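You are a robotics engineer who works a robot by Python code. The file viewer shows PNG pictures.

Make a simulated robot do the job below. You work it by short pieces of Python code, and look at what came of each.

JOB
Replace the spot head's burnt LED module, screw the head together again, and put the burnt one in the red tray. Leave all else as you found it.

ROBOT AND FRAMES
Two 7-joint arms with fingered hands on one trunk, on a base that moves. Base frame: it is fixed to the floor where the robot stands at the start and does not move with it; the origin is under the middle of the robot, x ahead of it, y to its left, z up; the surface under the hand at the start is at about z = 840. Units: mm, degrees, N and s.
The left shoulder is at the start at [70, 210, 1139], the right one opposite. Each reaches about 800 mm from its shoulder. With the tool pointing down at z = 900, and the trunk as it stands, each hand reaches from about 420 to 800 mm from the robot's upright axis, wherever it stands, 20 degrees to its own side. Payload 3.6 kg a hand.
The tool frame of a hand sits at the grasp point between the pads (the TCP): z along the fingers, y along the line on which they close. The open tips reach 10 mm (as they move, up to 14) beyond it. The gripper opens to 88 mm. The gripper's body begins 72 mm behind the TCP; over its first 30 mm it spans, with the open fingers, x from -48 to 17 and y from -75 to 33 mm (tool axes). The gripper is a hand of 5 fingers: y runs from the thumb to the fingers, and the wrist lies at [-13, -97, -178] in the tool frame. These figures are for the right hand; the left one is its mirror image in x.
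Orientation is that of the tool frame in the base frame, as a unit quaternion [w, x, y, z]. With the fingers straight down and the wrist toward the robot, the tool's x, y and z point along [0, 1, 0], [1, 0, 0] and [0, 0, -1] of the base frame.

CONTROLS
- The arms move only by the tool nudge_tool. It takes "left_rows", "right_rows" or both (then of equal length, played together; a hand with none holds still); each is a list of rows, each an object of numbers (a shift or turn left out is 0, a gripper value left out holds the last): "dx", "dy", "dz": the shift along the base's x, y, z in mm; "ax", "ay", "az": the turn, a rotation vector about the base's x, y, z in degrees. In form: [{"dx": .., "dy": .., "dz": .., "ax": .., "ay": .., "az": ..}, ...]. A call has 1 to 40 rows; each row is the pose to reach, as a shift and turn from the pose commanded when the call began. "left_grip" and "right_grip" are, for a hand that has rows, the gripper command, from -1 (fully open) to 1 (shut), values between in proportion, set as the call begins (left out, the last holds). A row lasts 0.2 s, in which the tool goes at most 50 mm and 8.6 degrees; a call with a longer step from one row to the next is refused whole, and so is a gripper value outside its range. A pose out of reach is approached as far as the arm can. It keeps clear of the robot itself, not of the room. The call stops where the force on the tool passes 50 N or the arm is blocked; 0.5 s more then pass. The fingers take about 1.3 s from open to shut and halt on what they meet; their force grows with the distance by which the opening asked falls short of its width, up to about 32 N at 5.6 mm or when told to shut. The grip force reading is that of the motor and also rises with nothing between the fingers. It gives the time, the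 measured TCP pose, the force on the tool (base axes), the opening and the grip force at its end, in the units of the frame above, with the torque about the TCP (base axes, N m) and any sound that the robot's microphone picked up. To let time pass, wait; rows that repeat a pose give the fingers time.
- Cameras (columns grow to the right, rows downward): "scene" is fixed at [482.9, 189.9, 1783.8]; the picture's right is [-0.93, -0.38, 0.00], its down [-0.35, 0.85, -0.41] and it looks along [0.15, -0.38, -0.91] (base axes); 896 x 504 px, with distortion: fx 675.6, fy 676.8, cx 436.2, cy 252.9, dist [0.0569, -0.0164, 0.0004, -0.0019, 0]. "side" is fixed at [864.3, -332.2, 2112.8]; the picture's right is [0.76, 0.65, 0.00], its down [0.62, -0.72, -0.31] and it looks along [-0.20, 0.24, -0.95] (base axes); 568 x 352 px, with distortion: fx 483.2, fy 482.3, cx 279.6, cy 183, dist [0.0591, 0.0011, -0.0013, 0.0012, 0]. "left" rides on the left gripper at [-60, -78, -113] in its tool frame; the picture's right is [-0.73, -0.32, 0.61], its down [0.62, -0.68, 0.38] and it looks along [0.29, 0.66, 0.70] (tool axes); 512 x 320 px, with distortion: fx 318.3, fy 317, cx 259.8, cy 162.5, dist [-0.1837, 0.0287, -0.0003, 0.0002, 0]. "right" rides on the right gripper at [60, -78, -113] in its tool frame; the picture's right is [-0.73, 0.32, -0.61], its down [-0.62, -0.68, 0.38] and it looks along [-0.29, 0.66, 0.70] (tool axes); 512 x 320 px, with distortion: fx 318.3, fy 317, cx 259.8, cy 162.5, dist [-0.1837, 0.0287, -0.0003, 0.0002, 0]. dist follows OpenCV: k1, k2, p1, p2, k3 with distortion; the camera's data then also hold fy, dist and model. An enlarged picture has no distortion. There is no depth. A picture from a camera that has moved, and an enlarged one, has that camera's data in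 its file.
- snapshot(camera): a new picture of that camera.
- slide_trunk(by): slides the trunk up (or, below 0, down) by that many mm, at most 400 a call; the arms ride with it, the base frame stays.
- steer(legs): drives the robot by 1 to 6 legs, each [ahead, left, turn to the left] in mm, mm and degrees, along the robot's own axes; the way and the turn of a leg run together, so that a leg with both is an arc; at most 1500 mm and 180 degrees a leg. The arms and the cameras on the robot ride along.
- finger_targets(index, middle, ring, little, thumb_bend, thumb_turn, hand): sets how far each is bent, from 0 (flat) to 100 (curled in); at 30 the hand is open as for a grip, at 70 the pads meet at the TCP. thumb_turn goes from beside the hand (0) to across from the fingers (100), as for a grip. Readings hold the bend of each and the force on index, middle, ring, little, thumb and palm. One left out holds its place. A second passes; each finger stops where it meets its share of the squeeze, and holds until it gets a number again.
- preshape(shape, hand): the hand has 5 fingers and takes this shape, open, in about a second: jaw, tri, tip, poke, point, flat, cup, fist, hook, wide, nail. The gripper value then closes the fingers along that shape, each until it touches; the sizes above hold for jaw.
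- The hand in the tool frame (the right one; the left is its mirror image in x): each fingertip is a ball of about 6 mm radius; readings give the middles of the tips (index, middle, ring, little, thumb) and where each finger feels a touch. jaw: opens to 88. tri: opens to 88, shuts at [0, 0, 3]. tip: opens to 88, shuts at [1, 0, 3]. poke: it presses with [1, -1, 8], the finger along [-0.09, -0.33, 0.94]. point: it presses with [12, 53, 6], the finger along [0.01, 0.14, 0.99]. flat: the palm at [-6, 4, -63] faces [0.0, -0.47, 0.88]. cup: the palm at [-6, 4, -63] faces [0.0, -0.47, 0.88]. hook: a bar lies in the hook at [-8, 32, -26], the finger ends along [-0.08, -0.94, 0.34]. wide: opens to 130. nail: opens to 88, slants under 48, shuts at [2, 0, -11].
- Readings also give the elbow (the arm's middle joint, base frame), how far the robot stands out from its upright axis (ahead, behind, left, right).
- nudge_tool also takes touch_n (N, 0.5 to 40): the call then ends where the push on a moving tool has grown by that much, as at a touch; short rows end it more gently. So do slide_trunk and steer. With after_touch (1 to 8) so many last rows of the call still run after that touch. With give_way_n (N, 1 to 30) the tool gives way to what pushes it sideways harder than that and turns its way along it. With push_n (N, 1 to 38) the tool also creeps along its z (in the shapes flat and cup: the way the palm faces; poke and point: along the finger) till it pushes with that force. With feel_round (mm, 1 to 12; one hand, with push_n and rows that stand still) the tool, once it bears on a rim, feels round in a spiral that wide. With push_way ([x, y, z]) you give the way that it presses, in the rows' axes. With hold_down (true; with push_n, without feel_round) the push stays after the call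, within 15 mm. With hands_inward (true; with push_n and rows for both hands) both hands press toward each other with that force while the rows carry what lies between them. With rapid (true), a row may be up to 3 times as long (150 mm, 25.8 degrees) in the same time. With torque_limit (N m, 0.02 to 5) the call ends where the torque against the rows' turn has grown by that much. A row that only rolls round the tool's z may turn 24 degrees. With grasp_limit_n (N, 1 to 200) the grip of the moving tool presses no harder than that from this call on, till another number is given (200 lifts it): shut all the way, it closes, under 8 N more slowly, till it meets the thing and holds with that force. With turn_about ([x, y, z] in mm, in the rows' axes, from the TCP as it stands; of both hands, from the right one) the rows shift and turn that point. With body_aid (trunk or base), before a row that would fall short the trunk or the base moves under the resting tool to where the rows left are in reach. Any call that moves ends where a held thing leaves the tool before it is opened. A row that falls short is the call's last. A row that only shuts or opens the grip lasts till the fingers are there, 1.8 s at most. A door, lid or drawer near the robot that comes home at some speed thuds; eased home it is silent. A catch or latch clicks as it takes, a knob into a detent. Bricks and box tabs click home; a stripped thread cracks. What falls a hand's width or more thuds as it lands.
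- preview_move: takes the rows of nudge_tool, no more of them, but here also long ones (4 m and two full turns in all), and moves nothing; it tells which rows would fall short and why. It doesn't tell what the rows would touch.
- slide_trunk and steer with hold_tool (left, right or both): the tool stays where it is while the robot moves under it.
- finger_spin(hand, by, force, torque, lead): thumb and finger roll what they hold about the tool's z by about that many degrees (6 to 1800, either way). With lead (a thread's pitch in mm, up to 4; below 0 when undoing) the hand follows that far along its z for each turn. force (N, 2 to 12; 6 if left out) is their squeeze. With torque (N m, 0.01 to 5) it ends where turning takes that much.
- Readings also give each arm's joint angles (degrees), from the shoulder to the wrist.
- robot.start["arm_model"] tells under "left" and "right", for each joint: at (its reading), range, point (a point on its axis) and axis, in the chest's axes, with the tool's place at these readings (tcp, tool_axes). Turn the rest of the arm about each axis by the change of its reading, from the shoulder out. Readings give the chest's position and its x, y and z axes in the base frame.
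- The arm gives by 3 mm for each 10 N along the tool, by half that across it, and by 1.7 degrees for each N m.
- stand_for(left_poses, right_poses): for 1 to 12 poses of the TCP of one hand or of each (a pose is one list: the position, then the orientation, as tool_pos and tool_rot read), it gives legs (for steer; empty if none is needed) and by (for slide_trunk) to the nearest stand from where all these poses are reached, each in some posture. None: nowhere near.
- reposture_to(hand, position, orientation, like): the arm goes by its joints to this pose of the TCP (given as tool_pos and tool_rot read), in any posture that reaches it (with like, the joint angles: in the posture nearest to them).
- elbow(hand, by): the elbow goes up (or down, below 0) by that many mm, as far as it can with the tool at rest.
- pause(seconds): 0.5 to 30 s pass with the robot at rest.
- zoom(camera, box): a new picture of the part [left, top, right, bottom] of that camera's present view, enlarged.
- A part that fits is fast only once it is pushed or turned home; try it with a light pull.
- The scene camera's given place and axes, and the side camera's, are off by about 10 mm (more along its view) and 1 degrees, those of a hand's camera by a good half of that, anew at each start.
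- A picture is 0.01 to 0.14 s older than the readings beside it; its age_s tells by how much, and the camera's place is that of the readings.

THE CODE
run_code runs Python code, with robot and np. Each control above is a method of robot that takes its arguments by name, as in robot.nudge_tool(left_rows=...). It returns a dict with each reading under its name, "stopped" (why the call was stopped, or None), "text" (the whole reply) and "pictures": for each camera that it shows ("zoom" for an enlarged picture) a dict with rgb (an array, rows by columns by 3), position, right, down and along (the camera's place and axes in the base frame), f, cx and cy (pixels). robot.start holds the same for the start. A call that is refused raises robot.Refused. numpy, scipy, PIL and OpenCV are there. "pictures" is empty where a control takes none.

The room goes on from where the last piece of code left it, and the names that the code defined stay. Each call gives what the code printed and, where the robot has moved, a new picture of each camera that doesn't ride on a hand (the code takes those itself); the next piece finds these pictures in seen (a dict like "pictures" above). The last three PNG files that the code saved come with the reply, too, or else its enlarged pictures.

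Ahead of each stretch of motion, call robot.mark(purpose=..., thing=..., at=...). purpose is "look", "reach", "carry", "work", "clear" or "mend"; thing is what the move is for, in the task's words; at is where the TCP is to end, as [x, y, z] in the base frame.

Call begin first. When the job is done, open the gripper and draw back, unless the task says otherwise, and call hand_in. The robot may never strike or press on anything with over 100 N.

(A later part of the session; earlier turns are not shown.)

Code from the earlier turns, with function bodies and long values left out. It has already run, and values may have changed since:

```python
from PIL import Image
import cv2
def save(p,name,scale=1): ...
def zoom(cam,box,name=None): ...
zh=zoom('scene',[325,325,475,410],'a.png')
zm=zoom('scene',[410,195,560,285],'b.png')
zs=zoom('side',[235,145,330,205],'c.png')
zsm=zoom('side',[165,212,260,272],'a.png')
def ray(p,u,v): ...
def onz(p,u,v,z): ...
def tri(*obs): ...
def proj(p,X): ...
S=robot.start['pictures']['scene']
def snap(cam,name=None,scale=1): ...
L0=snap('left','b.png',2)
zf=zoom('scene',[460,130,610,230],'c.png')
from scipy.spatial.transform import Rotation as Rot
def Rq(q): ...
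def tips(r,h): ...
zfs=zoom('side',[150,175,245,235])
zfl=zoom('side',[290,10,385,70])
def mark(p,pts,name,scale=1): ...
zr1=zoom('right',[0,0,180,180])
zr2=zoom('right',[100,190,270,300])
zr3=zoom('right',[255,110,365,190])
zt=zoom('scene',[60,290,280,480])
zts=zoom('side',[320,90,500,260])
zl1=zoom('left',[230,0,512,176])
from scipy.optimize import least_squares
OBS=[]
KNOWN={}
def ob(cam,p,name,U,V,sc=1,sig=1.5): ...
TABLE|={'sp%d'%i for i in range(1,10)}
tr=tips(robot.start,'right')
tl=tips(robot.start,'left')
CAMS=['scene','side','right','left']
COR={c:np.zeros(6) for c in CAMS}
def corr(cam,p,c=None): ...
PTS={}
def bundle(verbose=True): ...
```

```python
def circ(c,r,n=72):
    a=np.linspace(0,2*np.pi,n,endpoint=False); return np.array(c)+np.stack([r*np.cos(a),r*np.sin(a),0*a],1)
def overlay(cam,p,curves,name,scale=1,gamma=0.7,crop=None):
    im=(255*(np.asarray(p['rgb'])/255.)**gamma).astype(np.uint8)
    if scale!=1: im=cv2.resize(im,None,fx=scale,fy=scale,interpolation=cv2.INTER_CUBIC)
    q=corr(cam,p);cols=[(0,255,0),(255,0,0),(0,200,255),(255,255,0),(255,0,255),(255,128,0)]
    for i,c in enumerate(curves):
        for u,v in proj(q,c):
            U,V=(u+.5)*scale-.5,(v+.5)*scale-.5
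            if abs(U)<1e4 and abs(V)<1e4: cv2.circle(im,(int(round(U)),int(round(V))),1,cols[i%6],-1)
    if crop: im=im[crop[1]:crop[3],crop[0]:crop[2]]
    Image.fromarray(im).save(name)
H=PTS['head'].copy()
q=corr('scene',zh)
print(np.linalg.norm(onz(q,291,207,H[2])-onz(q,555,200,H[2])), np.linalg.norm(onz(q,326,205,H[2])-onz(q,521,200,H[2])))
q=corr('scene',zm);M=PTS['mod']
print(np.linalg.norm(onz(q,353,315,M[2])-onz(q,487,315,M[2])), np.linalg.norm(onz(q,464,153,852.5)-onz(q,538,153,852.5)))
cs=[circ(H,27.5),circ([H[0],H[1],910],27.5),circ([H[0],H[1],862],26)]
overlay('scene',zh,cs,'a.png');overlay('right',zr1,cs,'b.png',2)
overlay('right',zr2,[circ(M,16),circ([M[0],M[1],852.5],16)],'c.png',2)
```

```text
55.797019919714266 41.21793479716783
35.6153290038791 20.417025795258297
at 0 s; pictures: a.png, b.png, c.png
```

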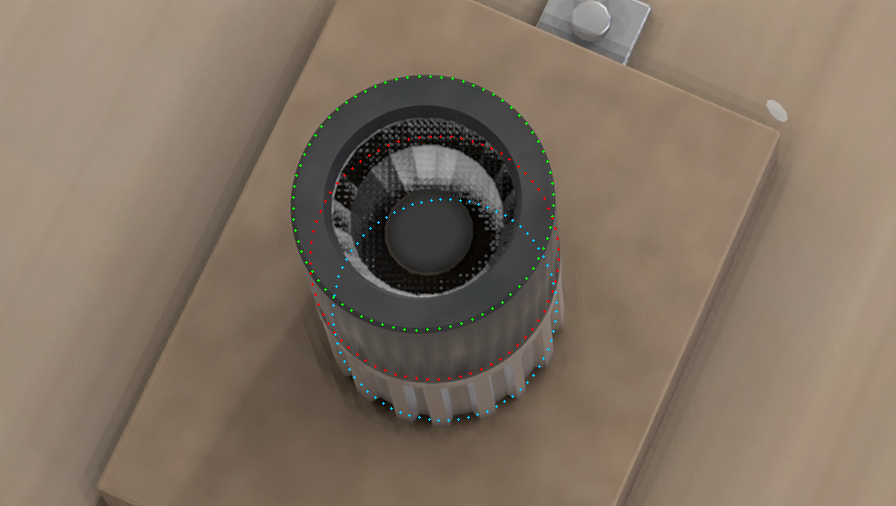

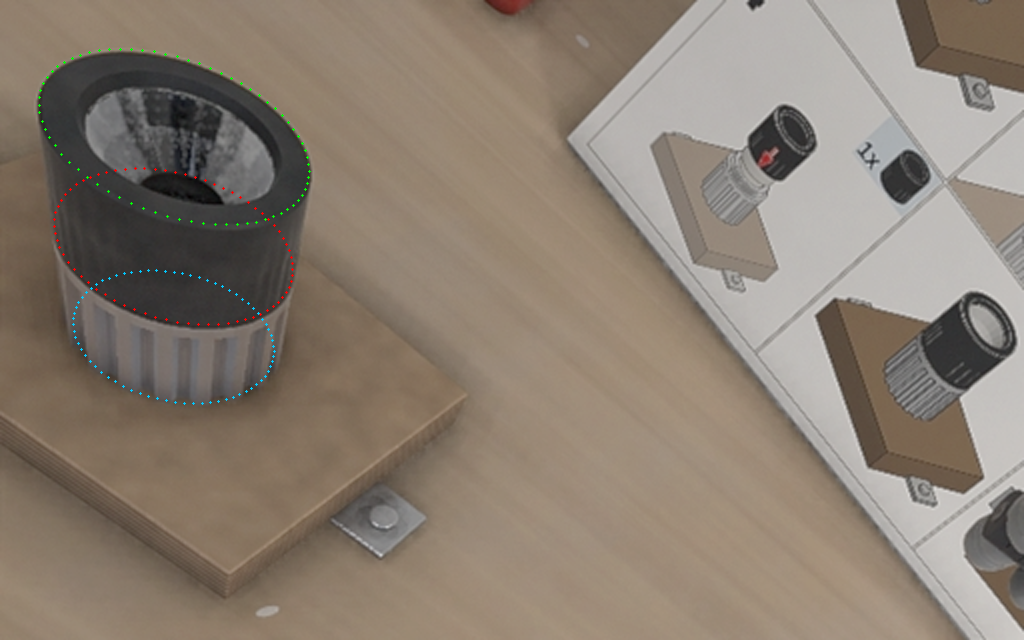

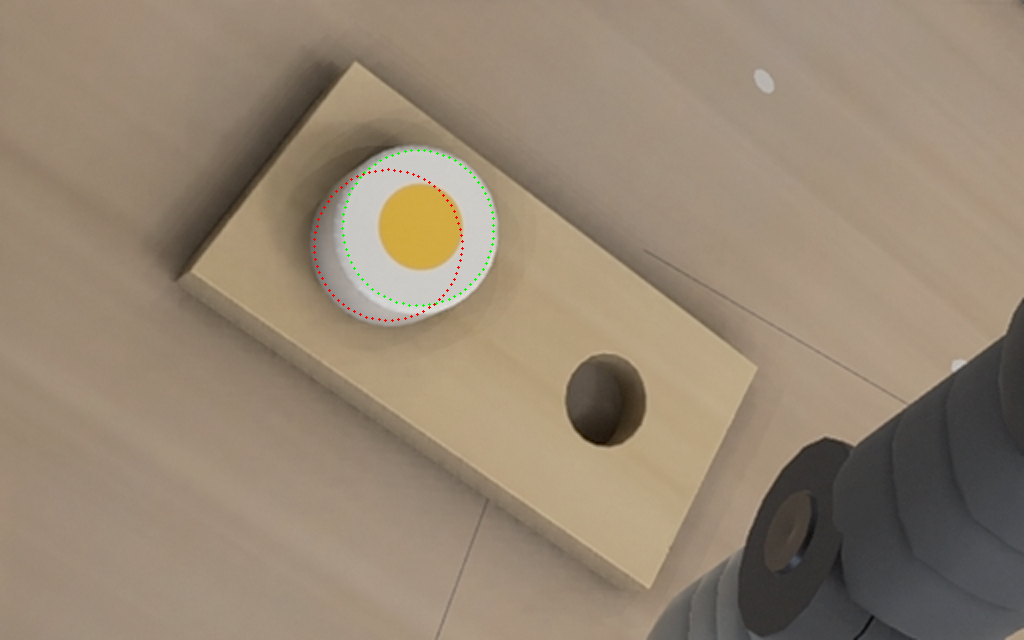

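```python
st=robot.start
for h in ('right','left'):
    p0=np.array(st[h+'_tool_pos']);d=np.array([H[0],H[1],940])-p0
    for sgn in (1,-1):
        rows=[dict(dx=d[0],dy=d[1],dz=d[2]+60),dict(dx=d[0],dy=d[1],dz=d[2])]+[dict(dx=d[0],dy=d[1],dz=d[2],az=sgn*a) for a in range(10,180,10)]
        r=robot.preview_move(**{h+'_rows':rows})
        print(h,sgn,r['text'][:900]);print()
q=corr('scene',S)
for uv in [(480,490),(540,340),(590,215),(400,75),(600,125)]: print(onz(q,*uv,841))
print(robot.stand_for(left_poses=[[905,125,875,0,.7071,.7071,0]])['text'])
```

```text
right 1 right hand would fall short: row 8, 9, 10, 11, 12, 13, 14, 15, 16, 17, 18, 19 (row 8: joint 7 at its end (1 is at the shoulder); short by 2.0 mm and 11.0 degrees; no clear posture reaches the last pose from here; it does with the base 200.0 mm ahead and 0.0 to the left; with body_aid the robot looks for a place from which the rows are in reach)
right fingertips at the last pose, as now bent (base frame): [[557.0, -10.0, 939.0], [559.0, 4.0, 938.0], [561.0, 18.0, 941.0], [565.0, 30.0, 957.0], [656.0, -22.0, 940.0]]

right -1 right hand would fall short: row 10, 11, 12, 13, 14, 15, 16, 17, 18, 19 (row 10: joint 3, 6 at its end (1 is at the shoulder); short by 2.0 mm and 10.0 degrees; no clear posture reaches the last pose from here; it does with the base 200.0 mm ahead and 0.0 to the left; with body_aid the robot looks for a place from which the rows are in reach)
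right fingertips at the last pose, as now bent (base frame): [[559.0, -27.0, 939.0], [556.0, -13.0, 938.0], [553.0, 1.0, 941.0], [553.0, 14.0, 957.0], [656.0, -5.0, 940.0]]

left 1 left hand would fall short: row 9, 10, 11, 12, 13, 14, 15, 16, 17, 18, 19 (row 9: joint 2, 3, 6 at its end (1 is at the shoulder); short by 1.0 mm and 5.0 degrees; no clear posture reaches the last pose from here; it does with the base 200.0 mm ahead and 0.0 to the left; with body_aid the robot looks for a place from which the rows are in reach)
left fingertips at the last pose, as now bent (base frame): [[559.0, -1.0, 938.0], [555.0, -15.0, 937.0], [553.0, -28.0, 940.0], [552.0, -41.0, 956.0], [655.0, -23.0, 939.0]]

left -1 left hand would fall short: row 14, 15, 16, 17, 18, 19 (row 14: joint 5, 6 at its end (1 is at the shoulder); short by 1.0 mm and 9.0 degrees; no clear posture reaches the last pose from here; it does with the base 200.0 mm ahead and 0.0 to the left; with body_aid the robot looks for a place from which the rows are in reach)
left fingertips at the last pose, as now bent (base frame): [[557.0, -18.0, 938.0], [558.0, -32.0, 937.0], [561.0, -46.0, 940.0], [565.0, -58.0, 956.0], [655.0, -6.0, 939.0]]

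[451.8  80.5 841. ]
[ 441.3 -144.   841. ]
[ 431.6 -367.3  841. ]
[ 816.  -507.5  841. ]
[ 464.4 -536.1  841. ]
legs: [[300.0, 0.0, 0.0]]
by: 0.0
at 0 s; pictures: scene, side
```

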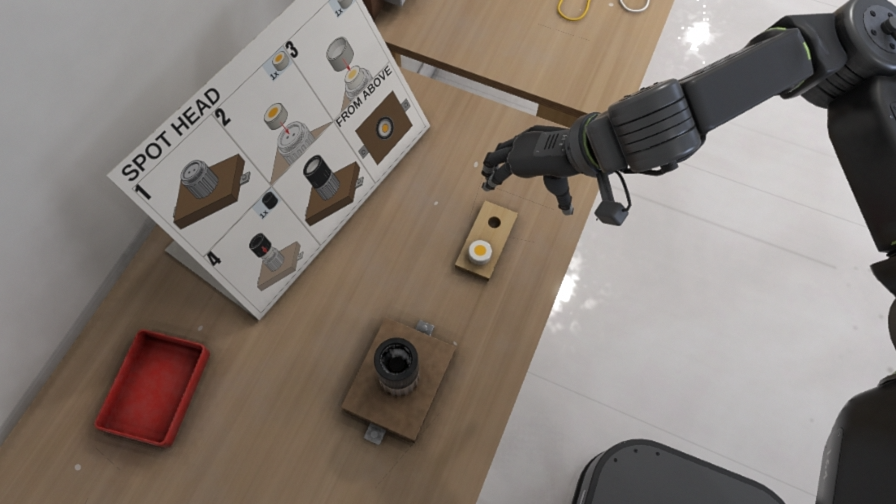

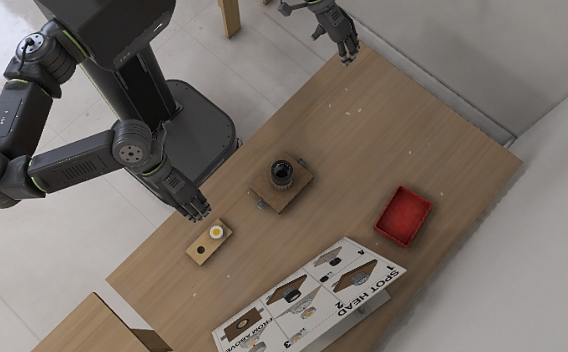

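```python
AM=robot.start['arm_model']
def fk(h,q,chest=(3.6,0.4,1139.1),full=False):
    m=AM[h];R=np.eye(3);t=np.zeros(3);pts=[]
    for i in range(7):
        a=np.array(m['axis'][i]);a=a/np.linalg.norm(a);p=np.array(m['point'][i])
        pts.append(R@p+t+chest)
        Ri=Rot.from_rotvec(a*np.radians(q[i]-m['at'][i])).as_matrix()
        t=t+R@(p-Ri@p);R=R@Ri
    P=R@np.array(m['tcp'])+t+np.array(chest);RR=R@np.array(m['tool_axes']).T
    return (P,RR,np.array(pts)) if full else (P,RR)
RD=np.array([[0,1,0],[1,0,0],[0,0,-1.]]).T
def Rz(a): return Rot.from_euler('z',a,degrees=True).as_matrix()
def ik(h,P,R,q0,chest=(3.6,0.4,1139.1),w=0.01):
    rg=np.array(AM[h]['range']);lo,hi=rg[:,0]+.5,rg[:,1]-.5;q0=np.clip(q0,lo+.01,hi-.01)
    def f(q):
        p,r=fk(h,q,chest)
        return np.concatenate([p-P,np.degrees(Rot.from_matrix(r@R.T).as_rotvec())*3,w*(q-q0)])
    s=least_squares(f,q0,bounds=(lo,hi));return s.x,np.linalg.norm(s.fun[:6])
for h in ('left','right'):
  for dzt in (0,100,200):
    ch=(3.6,0.4,1139.1+dzt);out=[]
    q0,e=ik(h,np.array([607,-14,940.]),RD,np.array(AM[h]['at']),ch)
    for sg in (1,-1):
        q=q0;last=0
        for a in range(10,200,10):
            q2,e=ik(h,np.array([607,-14,940.]),Rz(sg*a)@RD,q,ch)
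            if e>1.5: break
            q=q2;last=sg*a
        out.append((last,np.round(q).tolist()))
    print(h,dzt,np.round(q0),out)
```

```text
left 0 [ 93.  14. -99.  82.  58. -71.  77.] [(60, [110.0, -18.0, -140.0, 51.0, 109.0, -80.0, 118.0]), (-110, [95.0, -4.0, -126.0, 24.0, 163.0, -80.0, -93.0])]
left 100 [  82.   12. -102.   77.   48.  -65.   80.] [(60, [92.0, -17.0, -133.0, 43.0, 91.0, -80.0, 122.0]), (-100, [75.0, 1.0, -80.0, 29.0, 111.0, -73.0, -80.0])]
left 200 [  71.    7. -105.   65.   39.  -55.   82.] [(50, [67.0, -14.0, -98.0, 32.0, 42.0, -80.0, 109.0]), (-80, [65.0, 3.0, -83.0, 33.0, 107.0, -52.0, -67.0])]
right 0 [  90.   19.  -95.   86. -125.   73. -106.] [(40, [87.0, 25.0, -90.0, 83.0, -105.0, 53.0, -158.0]), (-60, [110.0, -11.0, -136.0, 58.0, -77.0, 80.0, -60.0])]
right 100 [  80.   17.  -98.   81. -135.   66. -102.] [(40, [80.0, 23.0, -98.0, 78.0, -111.0, 42.0, -156.0]), (-70, [94.0, -18.0, -142.0, 42.0, -76.0, 80.0, -54.0])]
right 200 [  69.   13. -100.   69. -144.   56. -101.] [(40, [73.0, 17.0, -105.0, 66.0, -112.0, 29.0, -158.0]), (-60, [70.0, -14.0, -110.0, 30.0, -123.0, 80.0, -63.0])]
at 0 s; pictures: none, as the robot has not moved
```

```python
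LAST=dict(robot.start)
CMD={h:(np.array(robot.start[h+'_tool_pos'],float),Rq(robot.start[h+'_tool_rot'])) for h in('left','right')}
CMD={h:(CMD[h][0],RD.copy()) for h in CMD}
def meas(h,r=None):
    r=r or LAST; return np.array(r[h+'_tool_pos'],float),Rq(r[h+'_tool_rot'])
def yawof(R): 
    return np.degrees(np.arctan2(R[1,1],R[0,1]))
def tiltof(R): return np.degrees(Rot.from_matrix(R@(Rz(yawof(R))@RD).T).as_rotvec())
def show(r,hs=('left','right')):
    global LAST
    LAST=r
    print('t',r['time'],'stopped',r['stopped'])
    for h in hs:
        P,R=meas(h,r)
        print(' ',h,P,'yaw %.1f'%yawof(R),'tilt',tiltof(R)[:2],'F',r[h+'_ft_force'],'M',r[h+'_moment'],'w',r[h+'_width'],'gf',r[h+'_gripper_force'],'ff',r[h+'_finger forces'])
    for l in r['text'].split('\n'):
        k=l.split(':')[0]
        if not(k.startswith('left_') or k.startswith('right_') or k in('time','trunk travel left (down, up)','robot x, y, heading','stands out','chest position','chest axes')): print('  >',l)
    return r
def YR(a): return Rz(a)@RD
def row(h,P,R):
    P0,R0_=CMD[h];d=np.array(P)-P0;a=np.degrees(Rot.from_matrix(R@R0_.T).as_rotvec())
    return dict(dx=float(d[0]),dy=float(d[1]),dz=float(d[2]),ax=float(a[0]),ay=float(a[1]),az=float(a[2]))
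def path(h,wps,v=42,w=8.0,blend=25,n=None,start=None,ease=True):
    # wps: list of (P,R); smooth path with rounded corners and eased ends
    W=[start or CMD[h]]+[(np.array(p,float),R) for p,R in wps]
    Ps=[W[0][0]];Qs=[Rot.from_matrix(W[0][1])]
    for (p0,r0),(p1,r1) in zip(W,W[1:]):
        rv=Rot.from_matrix(r1@r0.T).as_rotvec()
        c=max(np.linalg.norm(p1-p0)/v,np.degrees(np.linalg.norm(rv))/w);k=max(1,int(np.ceil(c*40)))
        for i in range(1,k+1):
            Ps.append(p0+(p1-p0)*i/k);Qs.append(Rot.from_rotvec(rv*i/k)*Rot.from_matrix(r0))
    Ps=np.array(Ps);N=len(Ps)
    b=int(blend/v*40)
    if b>0 and len(W)>2:
        Ps=np.array([Ps[i-min(b,i,N-1-i):i+min(b,i,N-1-i)+1].mean(0) for i in range(N)])
    L=(N-1)/40
    if n is None: n=int(np.ceil(L+(2 if ease and L>1 else 0))) or 1
    sp=np.array([min(1,(i+.7)/2.2,(n-i-.3)/2.2) if ease else 1 for i in range(n)]);s=np.cumsum(sp)/sp.sum()
    return [(Ps[int(round(x*(N-1)))],Qs[int(round(x*(N-1)))].as_matrix()) for x in s]
def play(poses,grip=None,quiet=False,**kw):
    args={}
    n=max(len(p) for p in poses.values())
    for h,ps in poses.items():
        ps=list(ps)+[ps[-1]]*(n-len(ps));args[h+'_rows']=[row(h,*p) for p in ps]
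    for h,g in (grip or {}).items(): args[h+'_grip']=g
    r=robot.nudge_tool(**args,**kw)
    for h,ps in poses.items():
        if r['stopped'] or any(k in kw for k in('push_n','give_way_n')): CMD[h]=meas(h,r)
        else: CMD[h]=(np.array(ps[-1][0],float),ps[-1][1])
    global LAST
    LAST=r
    if not quiet: show(r,tuple(poses))
    return r
def prev(poses):
    n=max(len(p) for p in poses.values());args={}
    for h,ps in poses.items():
        ps=list(ps)+[ps[-1]]*(n-len(ps));args[h+'_rows']=[row(h,*p) for p in ps]
    t=robot.preview_move(**args)['text'];print(t[:700]);return t
ps=path('left',[([H[0],H[1],1005],YR(-95))])
print(len(ps));t=prev({'left':ps})
if 'short' not in t.split('\n')[0] or 'no row' in t:
    robot.mark(purpose='reach',thing="the spot head's bezel",at=[float(H[0]),float(H[1]),938.])
    r=show(robot.preshape(shape='tri',hand='left'),('left',));print(r['left_fingertips'])
    r=play({'left':ps});print(r['left_joint angles'],r['left_elbow'])
    L1=snap('left','a.png',2);L1r=r
```

```text
14
every row is in reach
left fingertips at the last pose, as now bent (base frame): [[597.0, -63.0, 1003.0], [611.0, -65.0, 1002.0], [625.0, -66.0, 1005.0], [638.0, -65.0, 1021.0], [610.0, 35.0, 1004.0]]
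t 0.9 stopped None
  left [ 537.6  241.7 1123.5] yaw 0.2 tilt [0.1 0.1] F [0.1, 0.4, -0.4] M [-0.01, 0.01, -0.01] w 86.4 gf 0.0 ff [0.1, 0.0, 0.1, 0.0, 0.0, 0.0]
[[-6.6, 48.8, 2.1], [7.4, 50.5, 3.0], [21.9, -5.6, -42.2], [31.3, -7.8, -47.1], [-0.3, -49.6, 0.7]]
t 5.1 stopped None
  left [ 606.3  -14.2 1004.9] yaw -95.0 tilt [-0.1 -0.1] F [-0.7, 0.3, 0.0] M [-0.01, 0.02, 0.01] w 86.4 gf 0.0 ff [0.0, 0.0, 0.0, 0.0, 0.1, 0.1]
  > left joints allow a turn about the tool's z of: [10.0, -150.0]
[92.5, 10.5, -84.3, 48.4, 119.1, -76.0, -59.4] [376.6, 237.2, 1152.7]
at 5 s; pictures: scene, side, a.png
```

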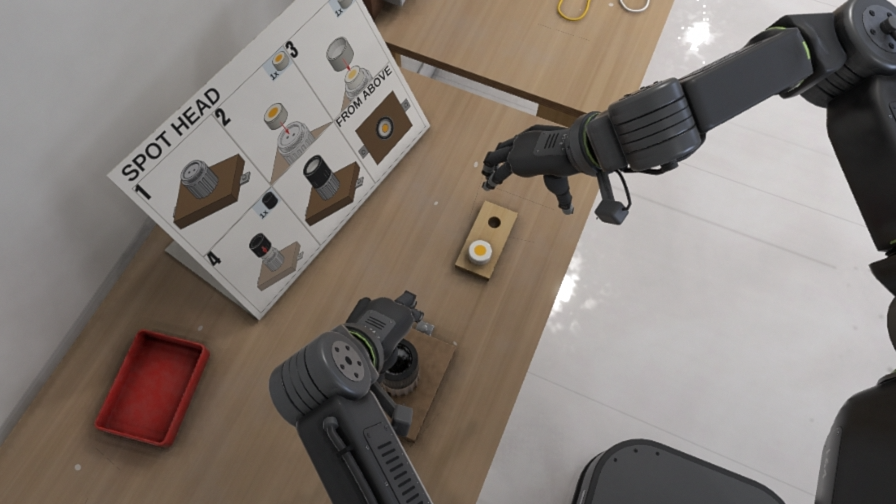

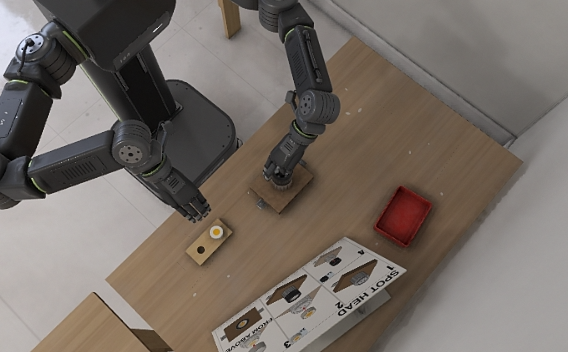

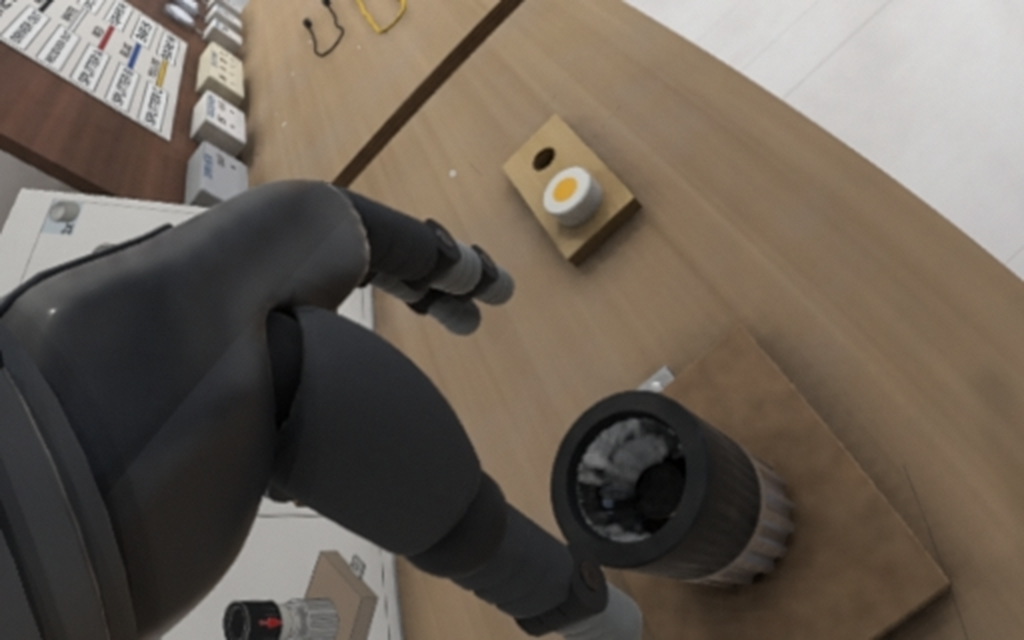

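```python
zl2=zoom('left',[240,150,500,312]);zl3=zoom('left',[210,45,350,140])
overlay('left',zl2,[circ(H,27.8),circ([H[0],H[1],909],27.8),[PTS[n] for n in('bA','bD','bolt1','sp1')]],'a.png',2)
overlay('left',zl3,[[PTS[n] for n in('mod','hole','k1','k2','k3','k4','sp2')]],'b.png',2)
R1=snap('right','c.png',2)
```

```text
at 5 s; pictures: a.png, b.png, c.png
```

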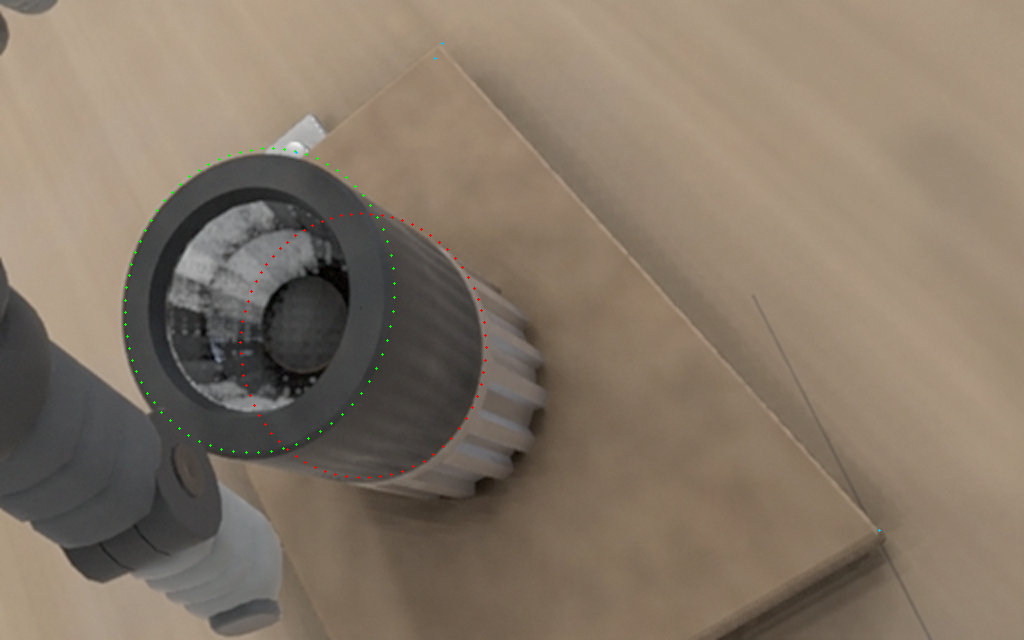

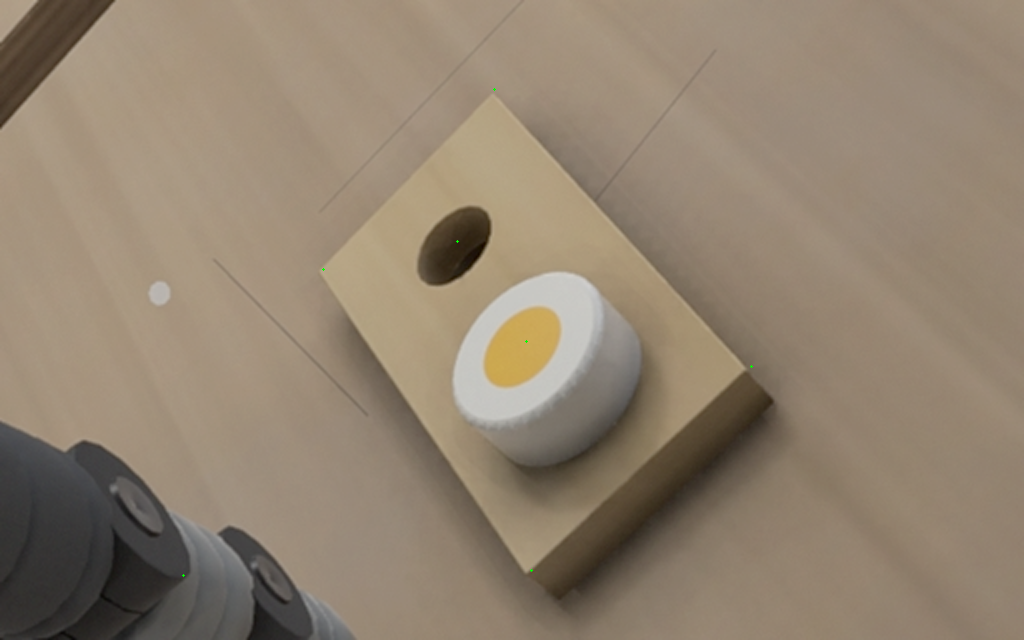

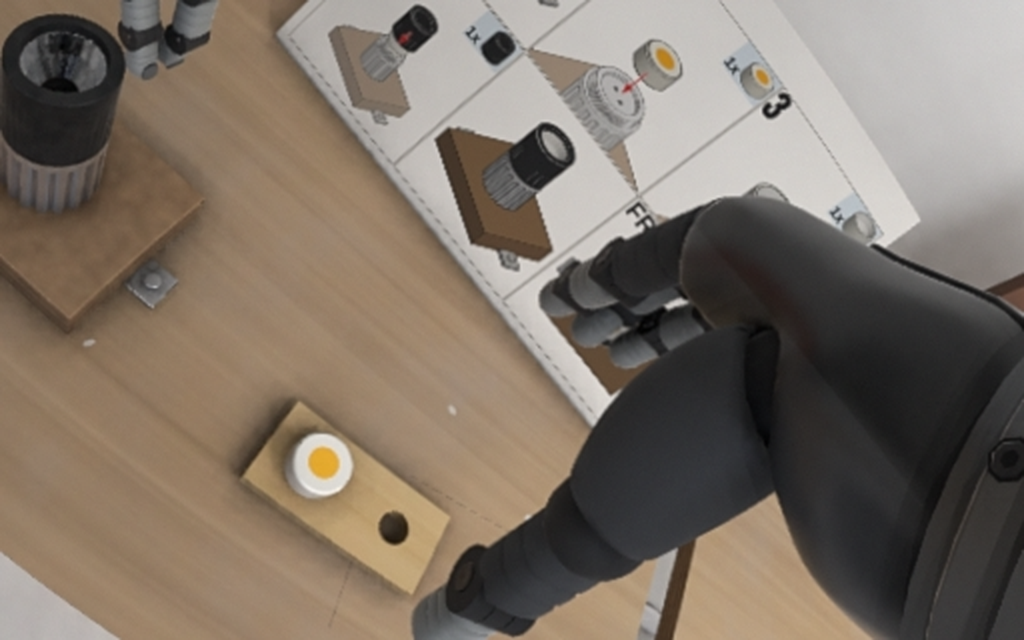

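```python
def fitcirc(cam,p,pts,z,sc=1,r=None):
    q=corr(cam,p);X=np.array([onz(q,(u+.5)/sc-.5,(v+.5)/sc-.5,z)[:2] for u,v in pts])
    s=least_squares(lambda c:np.linalg.norm(X-c[:2],axis=1)-(r or c[2]),[*X.mean(0),20.])
    return s.x,np.round(s.fun,2)
def cob(cam,p,name,pts,sc=1,sig=2):
    z=PTS[name][2];c,res=fitcirc(cam,p,pts,z,sc);print(name,c,res)
    u,v=proj(corr(cam,p),[c[0],c[1],z])[0];ob(cam,p,name,(u+.5)*sc-.5,(v+.5)*sc-.5,sc,sig)
cob('left',zl2,'head',[(268,154),(200,175),(150,225),(124,320),(145,400),(190,442),(245,457),(320,163)],2,3)
for n,u,v in [('bA',440,47),('bD',877,532),('bolt1',295,150)]: ob('left',zl2,n,u,v,2,3)
for n,u,v in [('mod',522.5,346.5),('hole',454.5,246),('k1',320,271),('k2',494,94),('k3',747,369),('k4',528,573),('sp2',159.5,293)]: ob('left',zl3,n,u,v,2,3)
bundle()
print(fitcirc('left',zl2,[(268,154),(200,175),(150,225),(124,320),(145,400),(190,442),(245,457),(320,163)],PTS['head'][2],2))
```

```text
head [607.8 -13.5  27.8] [-0.1 -0.3 -0.   0.1  0.4 -0.1 -0.3  0.4]
table 843.1144326059706 1.8666214533158298 rms 5.808411385433731
scene [10.2, -7.59, -1.15, 0.32, 0.27, 0.53]
side [1.31, -3.26, -0.23, -0.4, 0.15, 0.03]
right [-1.56, -1.08, -14.62, -0.34, 0.02, 0.03]
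left [-2.77, 1.32, -8.04, -0.21, 0.01, -0.49]
bA [550.1 -82.3 864.3] [0.6 0.6 1.7]
bB [660.  -85.4 861.4] [1.3 1.  2.5]
bC [664.5  52.4 863.1] [0.8 0.6 2. ]
bD [556.   56.6 864.4] [0.6 0.5 2.1]
bolt1 [603.7 -96.8 848.8] [0.7 0.7 1.8]
bolt2 [610.6  66.6 849.4] [0.7 0.7 2.2]
card [831.3 -20.4 848.8] [1.4 1.  2.2]
head [607.4 -14.4 955.8] [0.6 0.6 1.5]
hole [ 566.4 -293.6  852.9] [0.9 1.2 1.6]
k1 [ 593.1 -324.3  852.6] [1.  1.3 1.7]
k2 [ 537.7 -322.3  853. ] [0.9 1.3 1.7]
k3 [ 542.2 -202.6  852.8] [0.7 0.9 1.6]
k4 [ 597.8 -205.   852.5] [0.8 0.9 1.6]
mod [ 568.8 -233.4  869.4] [0.8 0.9 1.5]
sp1 [554.2 -93.6 843. ] [0.7 0.7 1.9]
sp2 [ 664.7 -296.7  843.3] [1.2 1.3 1.9]
sp3 [906.4  20.6 843.1] [1.6 1.2 1.9]
sp4 [957.1 245.3 843.1] [1.7 1.6 1.9]
sp5 [820.8 288.5 843.1] [1.6 1.5 1.9]
sp6 [845.5 343.  843.1] [1.7 1.7 1.9]
sp7 [634.5 301.8 843.1] [1.3 1.4 1.9]
sp8 [614.6 271.6 843.1] [1.2 1.3 1.9]
sp9 [559.5 257.2 843.1] [1.1 1.2 1.9]
t1 [968.2  57.3 870.8] [3.  1.9 4.3]
t2 [875.7  45.5 873.3] [2.6 1.7 4.2]
t3 [857.1 180.8 867.8] [2.7 1.8 4.7]
t4 [952.4 192.4 868.9] [3.  2.  4.7]
big scene bB [ 1.  -2.6]
big left sp2 [ 5.  93.1]
(array([607.5, -14.1,  27.7]), array([-0.1, -0.2, -0. ,  0. ,  0.4, -0. , -0.3,  0.3]))
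at 5 s; pictures: none, as the robot has not moved
```

```python
OBS[:]=[o for o in OBS if not(o[0]=='left' and o[2]=='sp2')]
bundle(False);H=PTS['head'].copy();print(H,PTS['sp1'],PTS['mod'])
def gv(w): return float(np.clip(1-2*w/88.,-1,1))
r=play({'left':path('left',[([H[0],H[1],944],YR(-95))],v=22)},grip={'left':gv(74)},touch_n=6)
if not r['stopped']:
    r=play({'left':[CMD['left']]},grip={'left':1},grasp_limit_n=25)
    print(r['left_fingertips'],r['left_bend'])
L2=snap('left','a.png',2)
z=zoom('right',[0,0,150,110],None);save(z,'b.png',2)
```

```text
[607.6 -14.4 955. ] [554.6 -93.8 840.8] [ 569.1 -233.6  869. ]
t 8.1 stopped None
  left [605.9 -14.2 944.2] yaw -95.0 tilt [-0.1 -0.1] F [0.5, 0.7, -0.1] M [-0.01, 0.02, 0.0] w 73.4 gf 0.1 ff [0.1, 0.0, 0.0, 0.0, 0.0, 0.1]
  > left joints allow a turn about the tool's z of: [10.0, -160.0]
t 9.8 stopped None
  left [605.7 -13.9 943.9] yaw -95.0 tilt [-0.1 -0.1] F [0.1, 1.2, -0.3] M [0.04, 0.0, 0.03] w 47.9 gf 25.3 ff [9.7, 10.0, 0.1, 0.1, 19.9, 0.0]
  > left joints allow a turn about the tool's z of: [10.0, -160.0]
[[-6.8, 29.7, 3.2], [8.1, 30.4, 3.1], [20.8, -6.3, -47.9], [30.9, -7.5, -53.8], [-1.0, -31.2, 3.4]] [48.0, 48.0, 96.0, 98.0, 48.0, 99.0]
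at 10 s; pictures: scene, side, a.png, b.png
```

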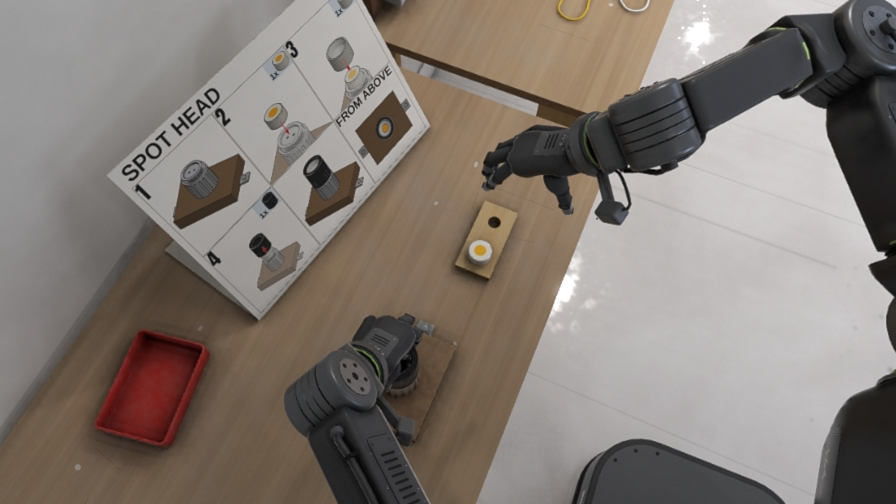

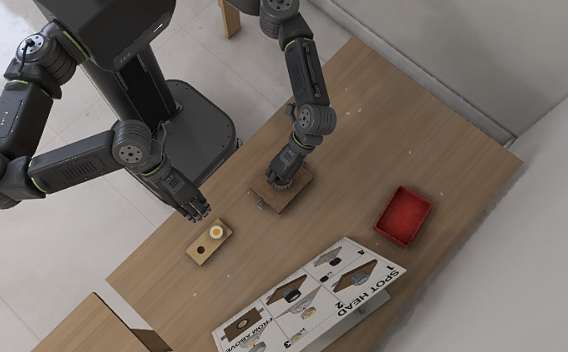

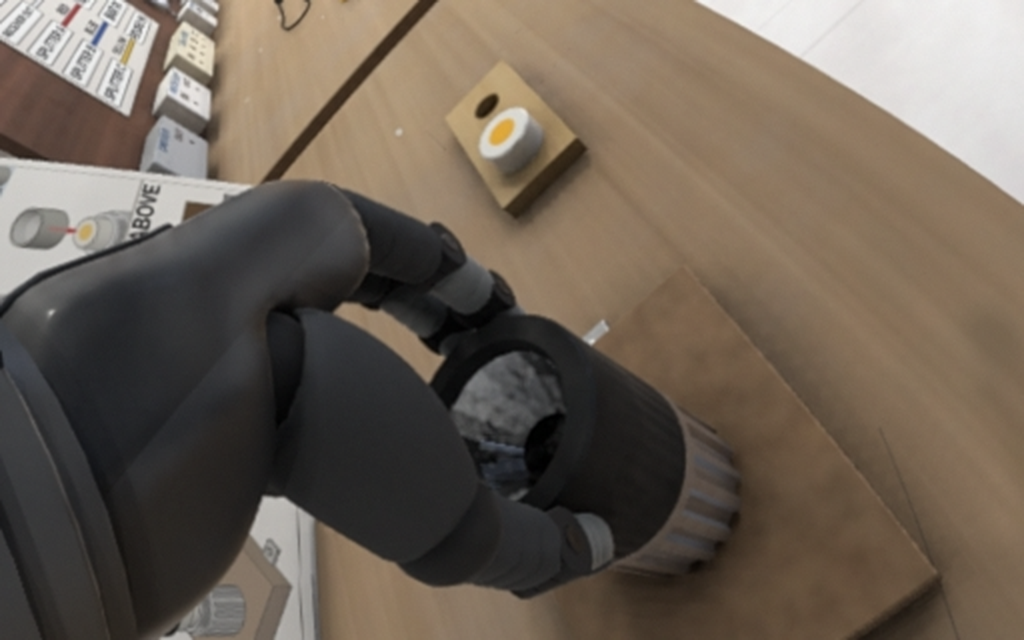

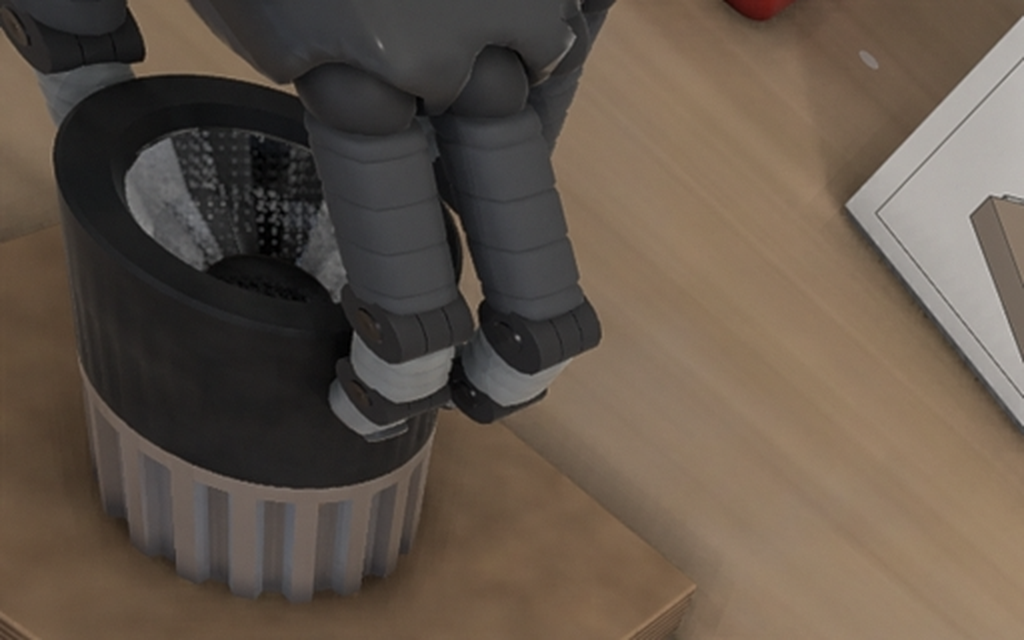

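```python
AX=np.array([607.7,-14.1])
def sync(h): CMD[h]=meas(h)
def turn(h,ang,dz=0,w=8.0,axis=None):
    A=np.array([*(AX if axis is None else axis),0.]);P0,R0_=CMD[h]
    n=int(np.ceil(abs(ang)/w+1.3))
    sp=np.array([min(1,(i+.8)/2,(n-i-.2)/2) for i in range(n)]);s=np.cumsum(sp)/sp.sum()
    return [(A+Rz(ang*x)@(P0-A)+[0,0,dz*x],Rz(ang*x)@R0_) for x in s]
sync('left')
ps=turn('left',140,0.8)
t=prev({'left':ps})
if t.startswith('every'):
    robot.mark(purpose='work',thing="unscrew the spot head's bezel",at=[float(x) for x in ps[-1][0]])
    r=play({'left':ps},torque_limit=1.2)
    print(r['left_fingertips'],r['left_joint angles'])
    L3=snap('left','a.png',2)
    z=zoom('right',[0,0,150,110],None);save(z,'b.png',2)
```

```text
every row is in reach
left fingertips at the last pose, as now bent (base frame): [[636.0, 0.0, 942.0], [625.0, 11.0, 942.0], [591.0, -5.0, 993.0], [583.0, 1.0, 999.0], [589.0, -39.0, 942.0]]
t 14.3 stopped None
  left [609.7 -15.4 945. ] yaw 45.1 tilt [0. 0.] F [1.7, -1.5, -1.6] M [0.04, -0.04, -0.03] w 40.0 gf 24.6 ff [12.6, 14.2, 0.1, 0.1, 25.4, 0.0]
  > left joints allow a turn about the tool's z of: [150.0, -10.0]
[[-7.5, 27.9, 2.6], [6.1, 30.1, 2.8], [21.3, -3.8, -54.8], [31.6, -5.4, -59.3], [0.8, -31.0, 2.1]] [107.7, -6.6, -123.1, 63.5, 87.1, -81.0, 113.4]
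at 14 s; pictures: scene, side, a.png, b.png
```

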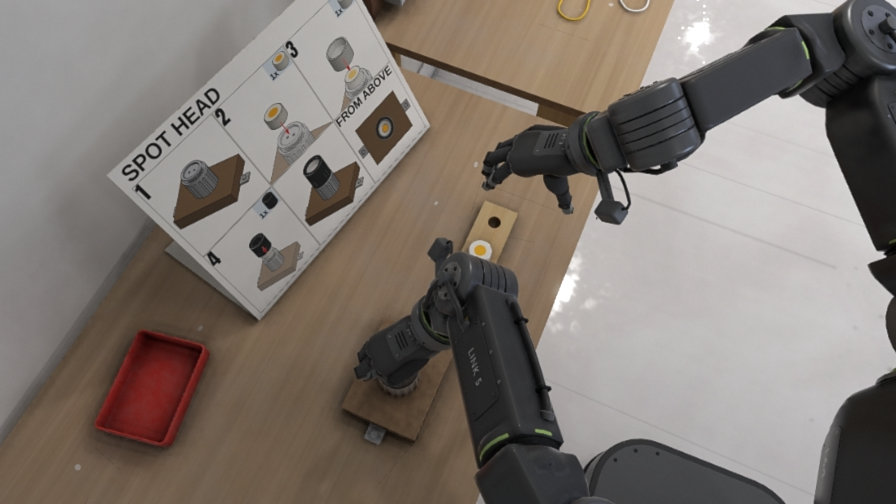

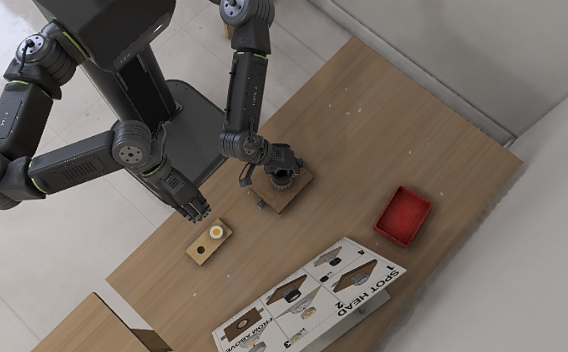

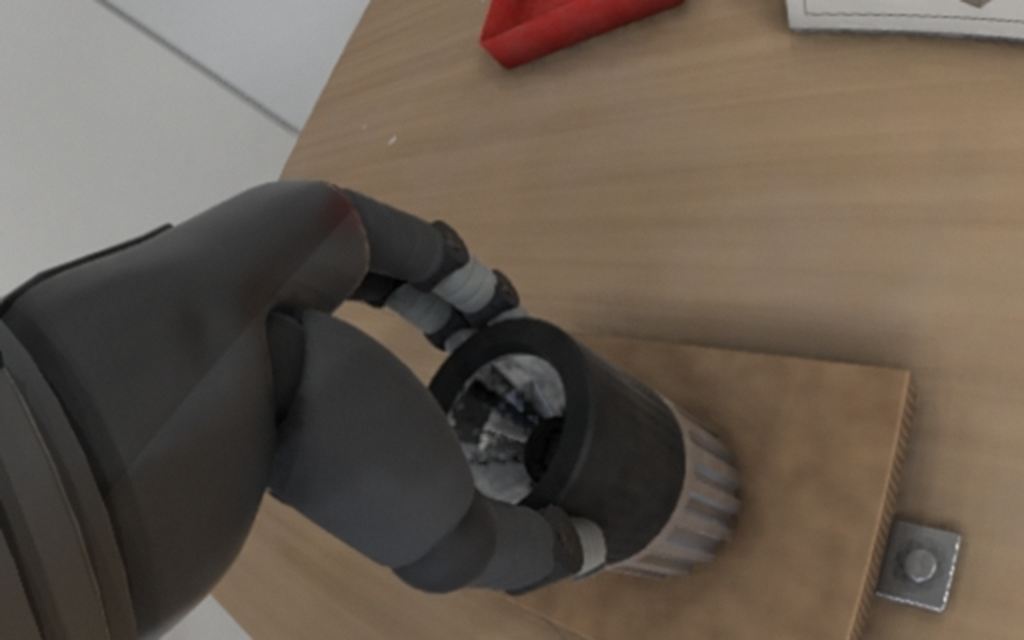

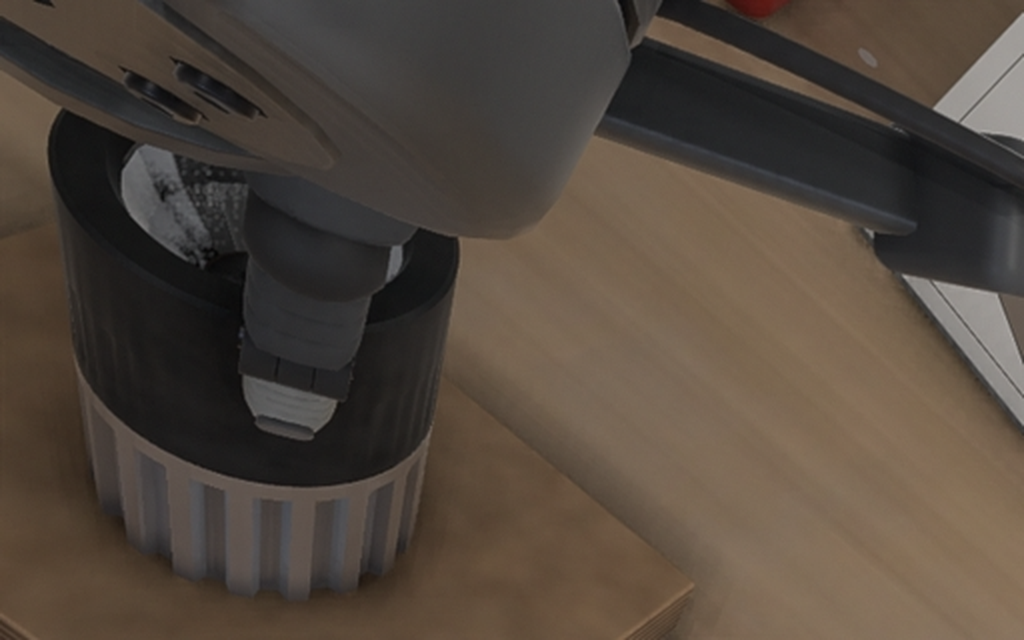

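```python
def roll(h,a0,a1,P0,P1,w):
    n=int(np.ceil(abs(a1-a0)/w+1.3))
    sp=np.array([min(1,(i+.8)/2,(n-i-.2)/2) for i in range(n)]);s=np.cumsum(sp)/sp.sum()
    return [(np.array(P0)+(np.array(P1)-P0)*x,YR(a0+(a1-a0)*x)) for x in s]
def regrip(h,a1,z,g=22,quiet=True):
    P0,R0_=CMD[h];a0=yawof(R0_)
    r=play({h:[CMD[h]]+roll(h,a0,a1,P0,[AX[0],AX[1],z],16)},grip={h:gv(70)},quiet=quiet)
    if r['stopped']: show(r,(h,));return r
    return play({h:[CMD[h]]},grip={h:1},grasp_limit_n=g)
TOT=140
r=regrip('left',-97,943.5,18);print(r['left_fingertips'])
if not r['stopped']:
    P0=CMD['left'][0]
    r=play({'left':roll('left',-97,47,P0,P0+[0,0,2.5],12)},torque_limit=0.8);TOT+=144
    print(r['left_fingertips'])
    L3=snap('left','a.png',2)
    z=zoom('right',[0,0,150,110],None);save(z,'b.png',2)
```

```text
t 20.4 stopped None
  left [607.5 -14.3 944.1] yaw -96.8 tilt [-0.1  0.4] F [1.6, 1.2, 0.7] M [0.0, -0.03, 0.02] w 45.3 gf 17.9 ff [8.4, 7.9, 0.0, 0.1, 17.3, 0.0]
  > left joints allow a turn about the tool's z of: [10.0, -160.0]
[[-7.0, 30.2, 2.8], [7.5, 28.8, 2.1], [21.1, -5.7, -51.8], [30.6, -6.0, -56.1], [0.6, -32.2, 2.3]]
t 23.8 stopped None
  left [608.3 -13.4 943.9] yaw 47.1 tilt [ 0.  -0.3] F [-4.9, 1.9, -3.1] M [0.01, 0.07, -0.03] w 44.2 gf 18.3 ff [8.8, 8.3, 0.1, 0.1, 18.3, 0.0]
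  > left joints allow a turn about the tool's z of: [150.0, -10.0]
[[-7.0, 30.2, 2.8], [8.3, 29.8, 3.0], [21.0, -4.3, -54.9], [31.7, -5.5, -58.6], [-0.3, -31.1, 2.6]]
at 24 s; pictures: scene, side, a.png, b.png
```

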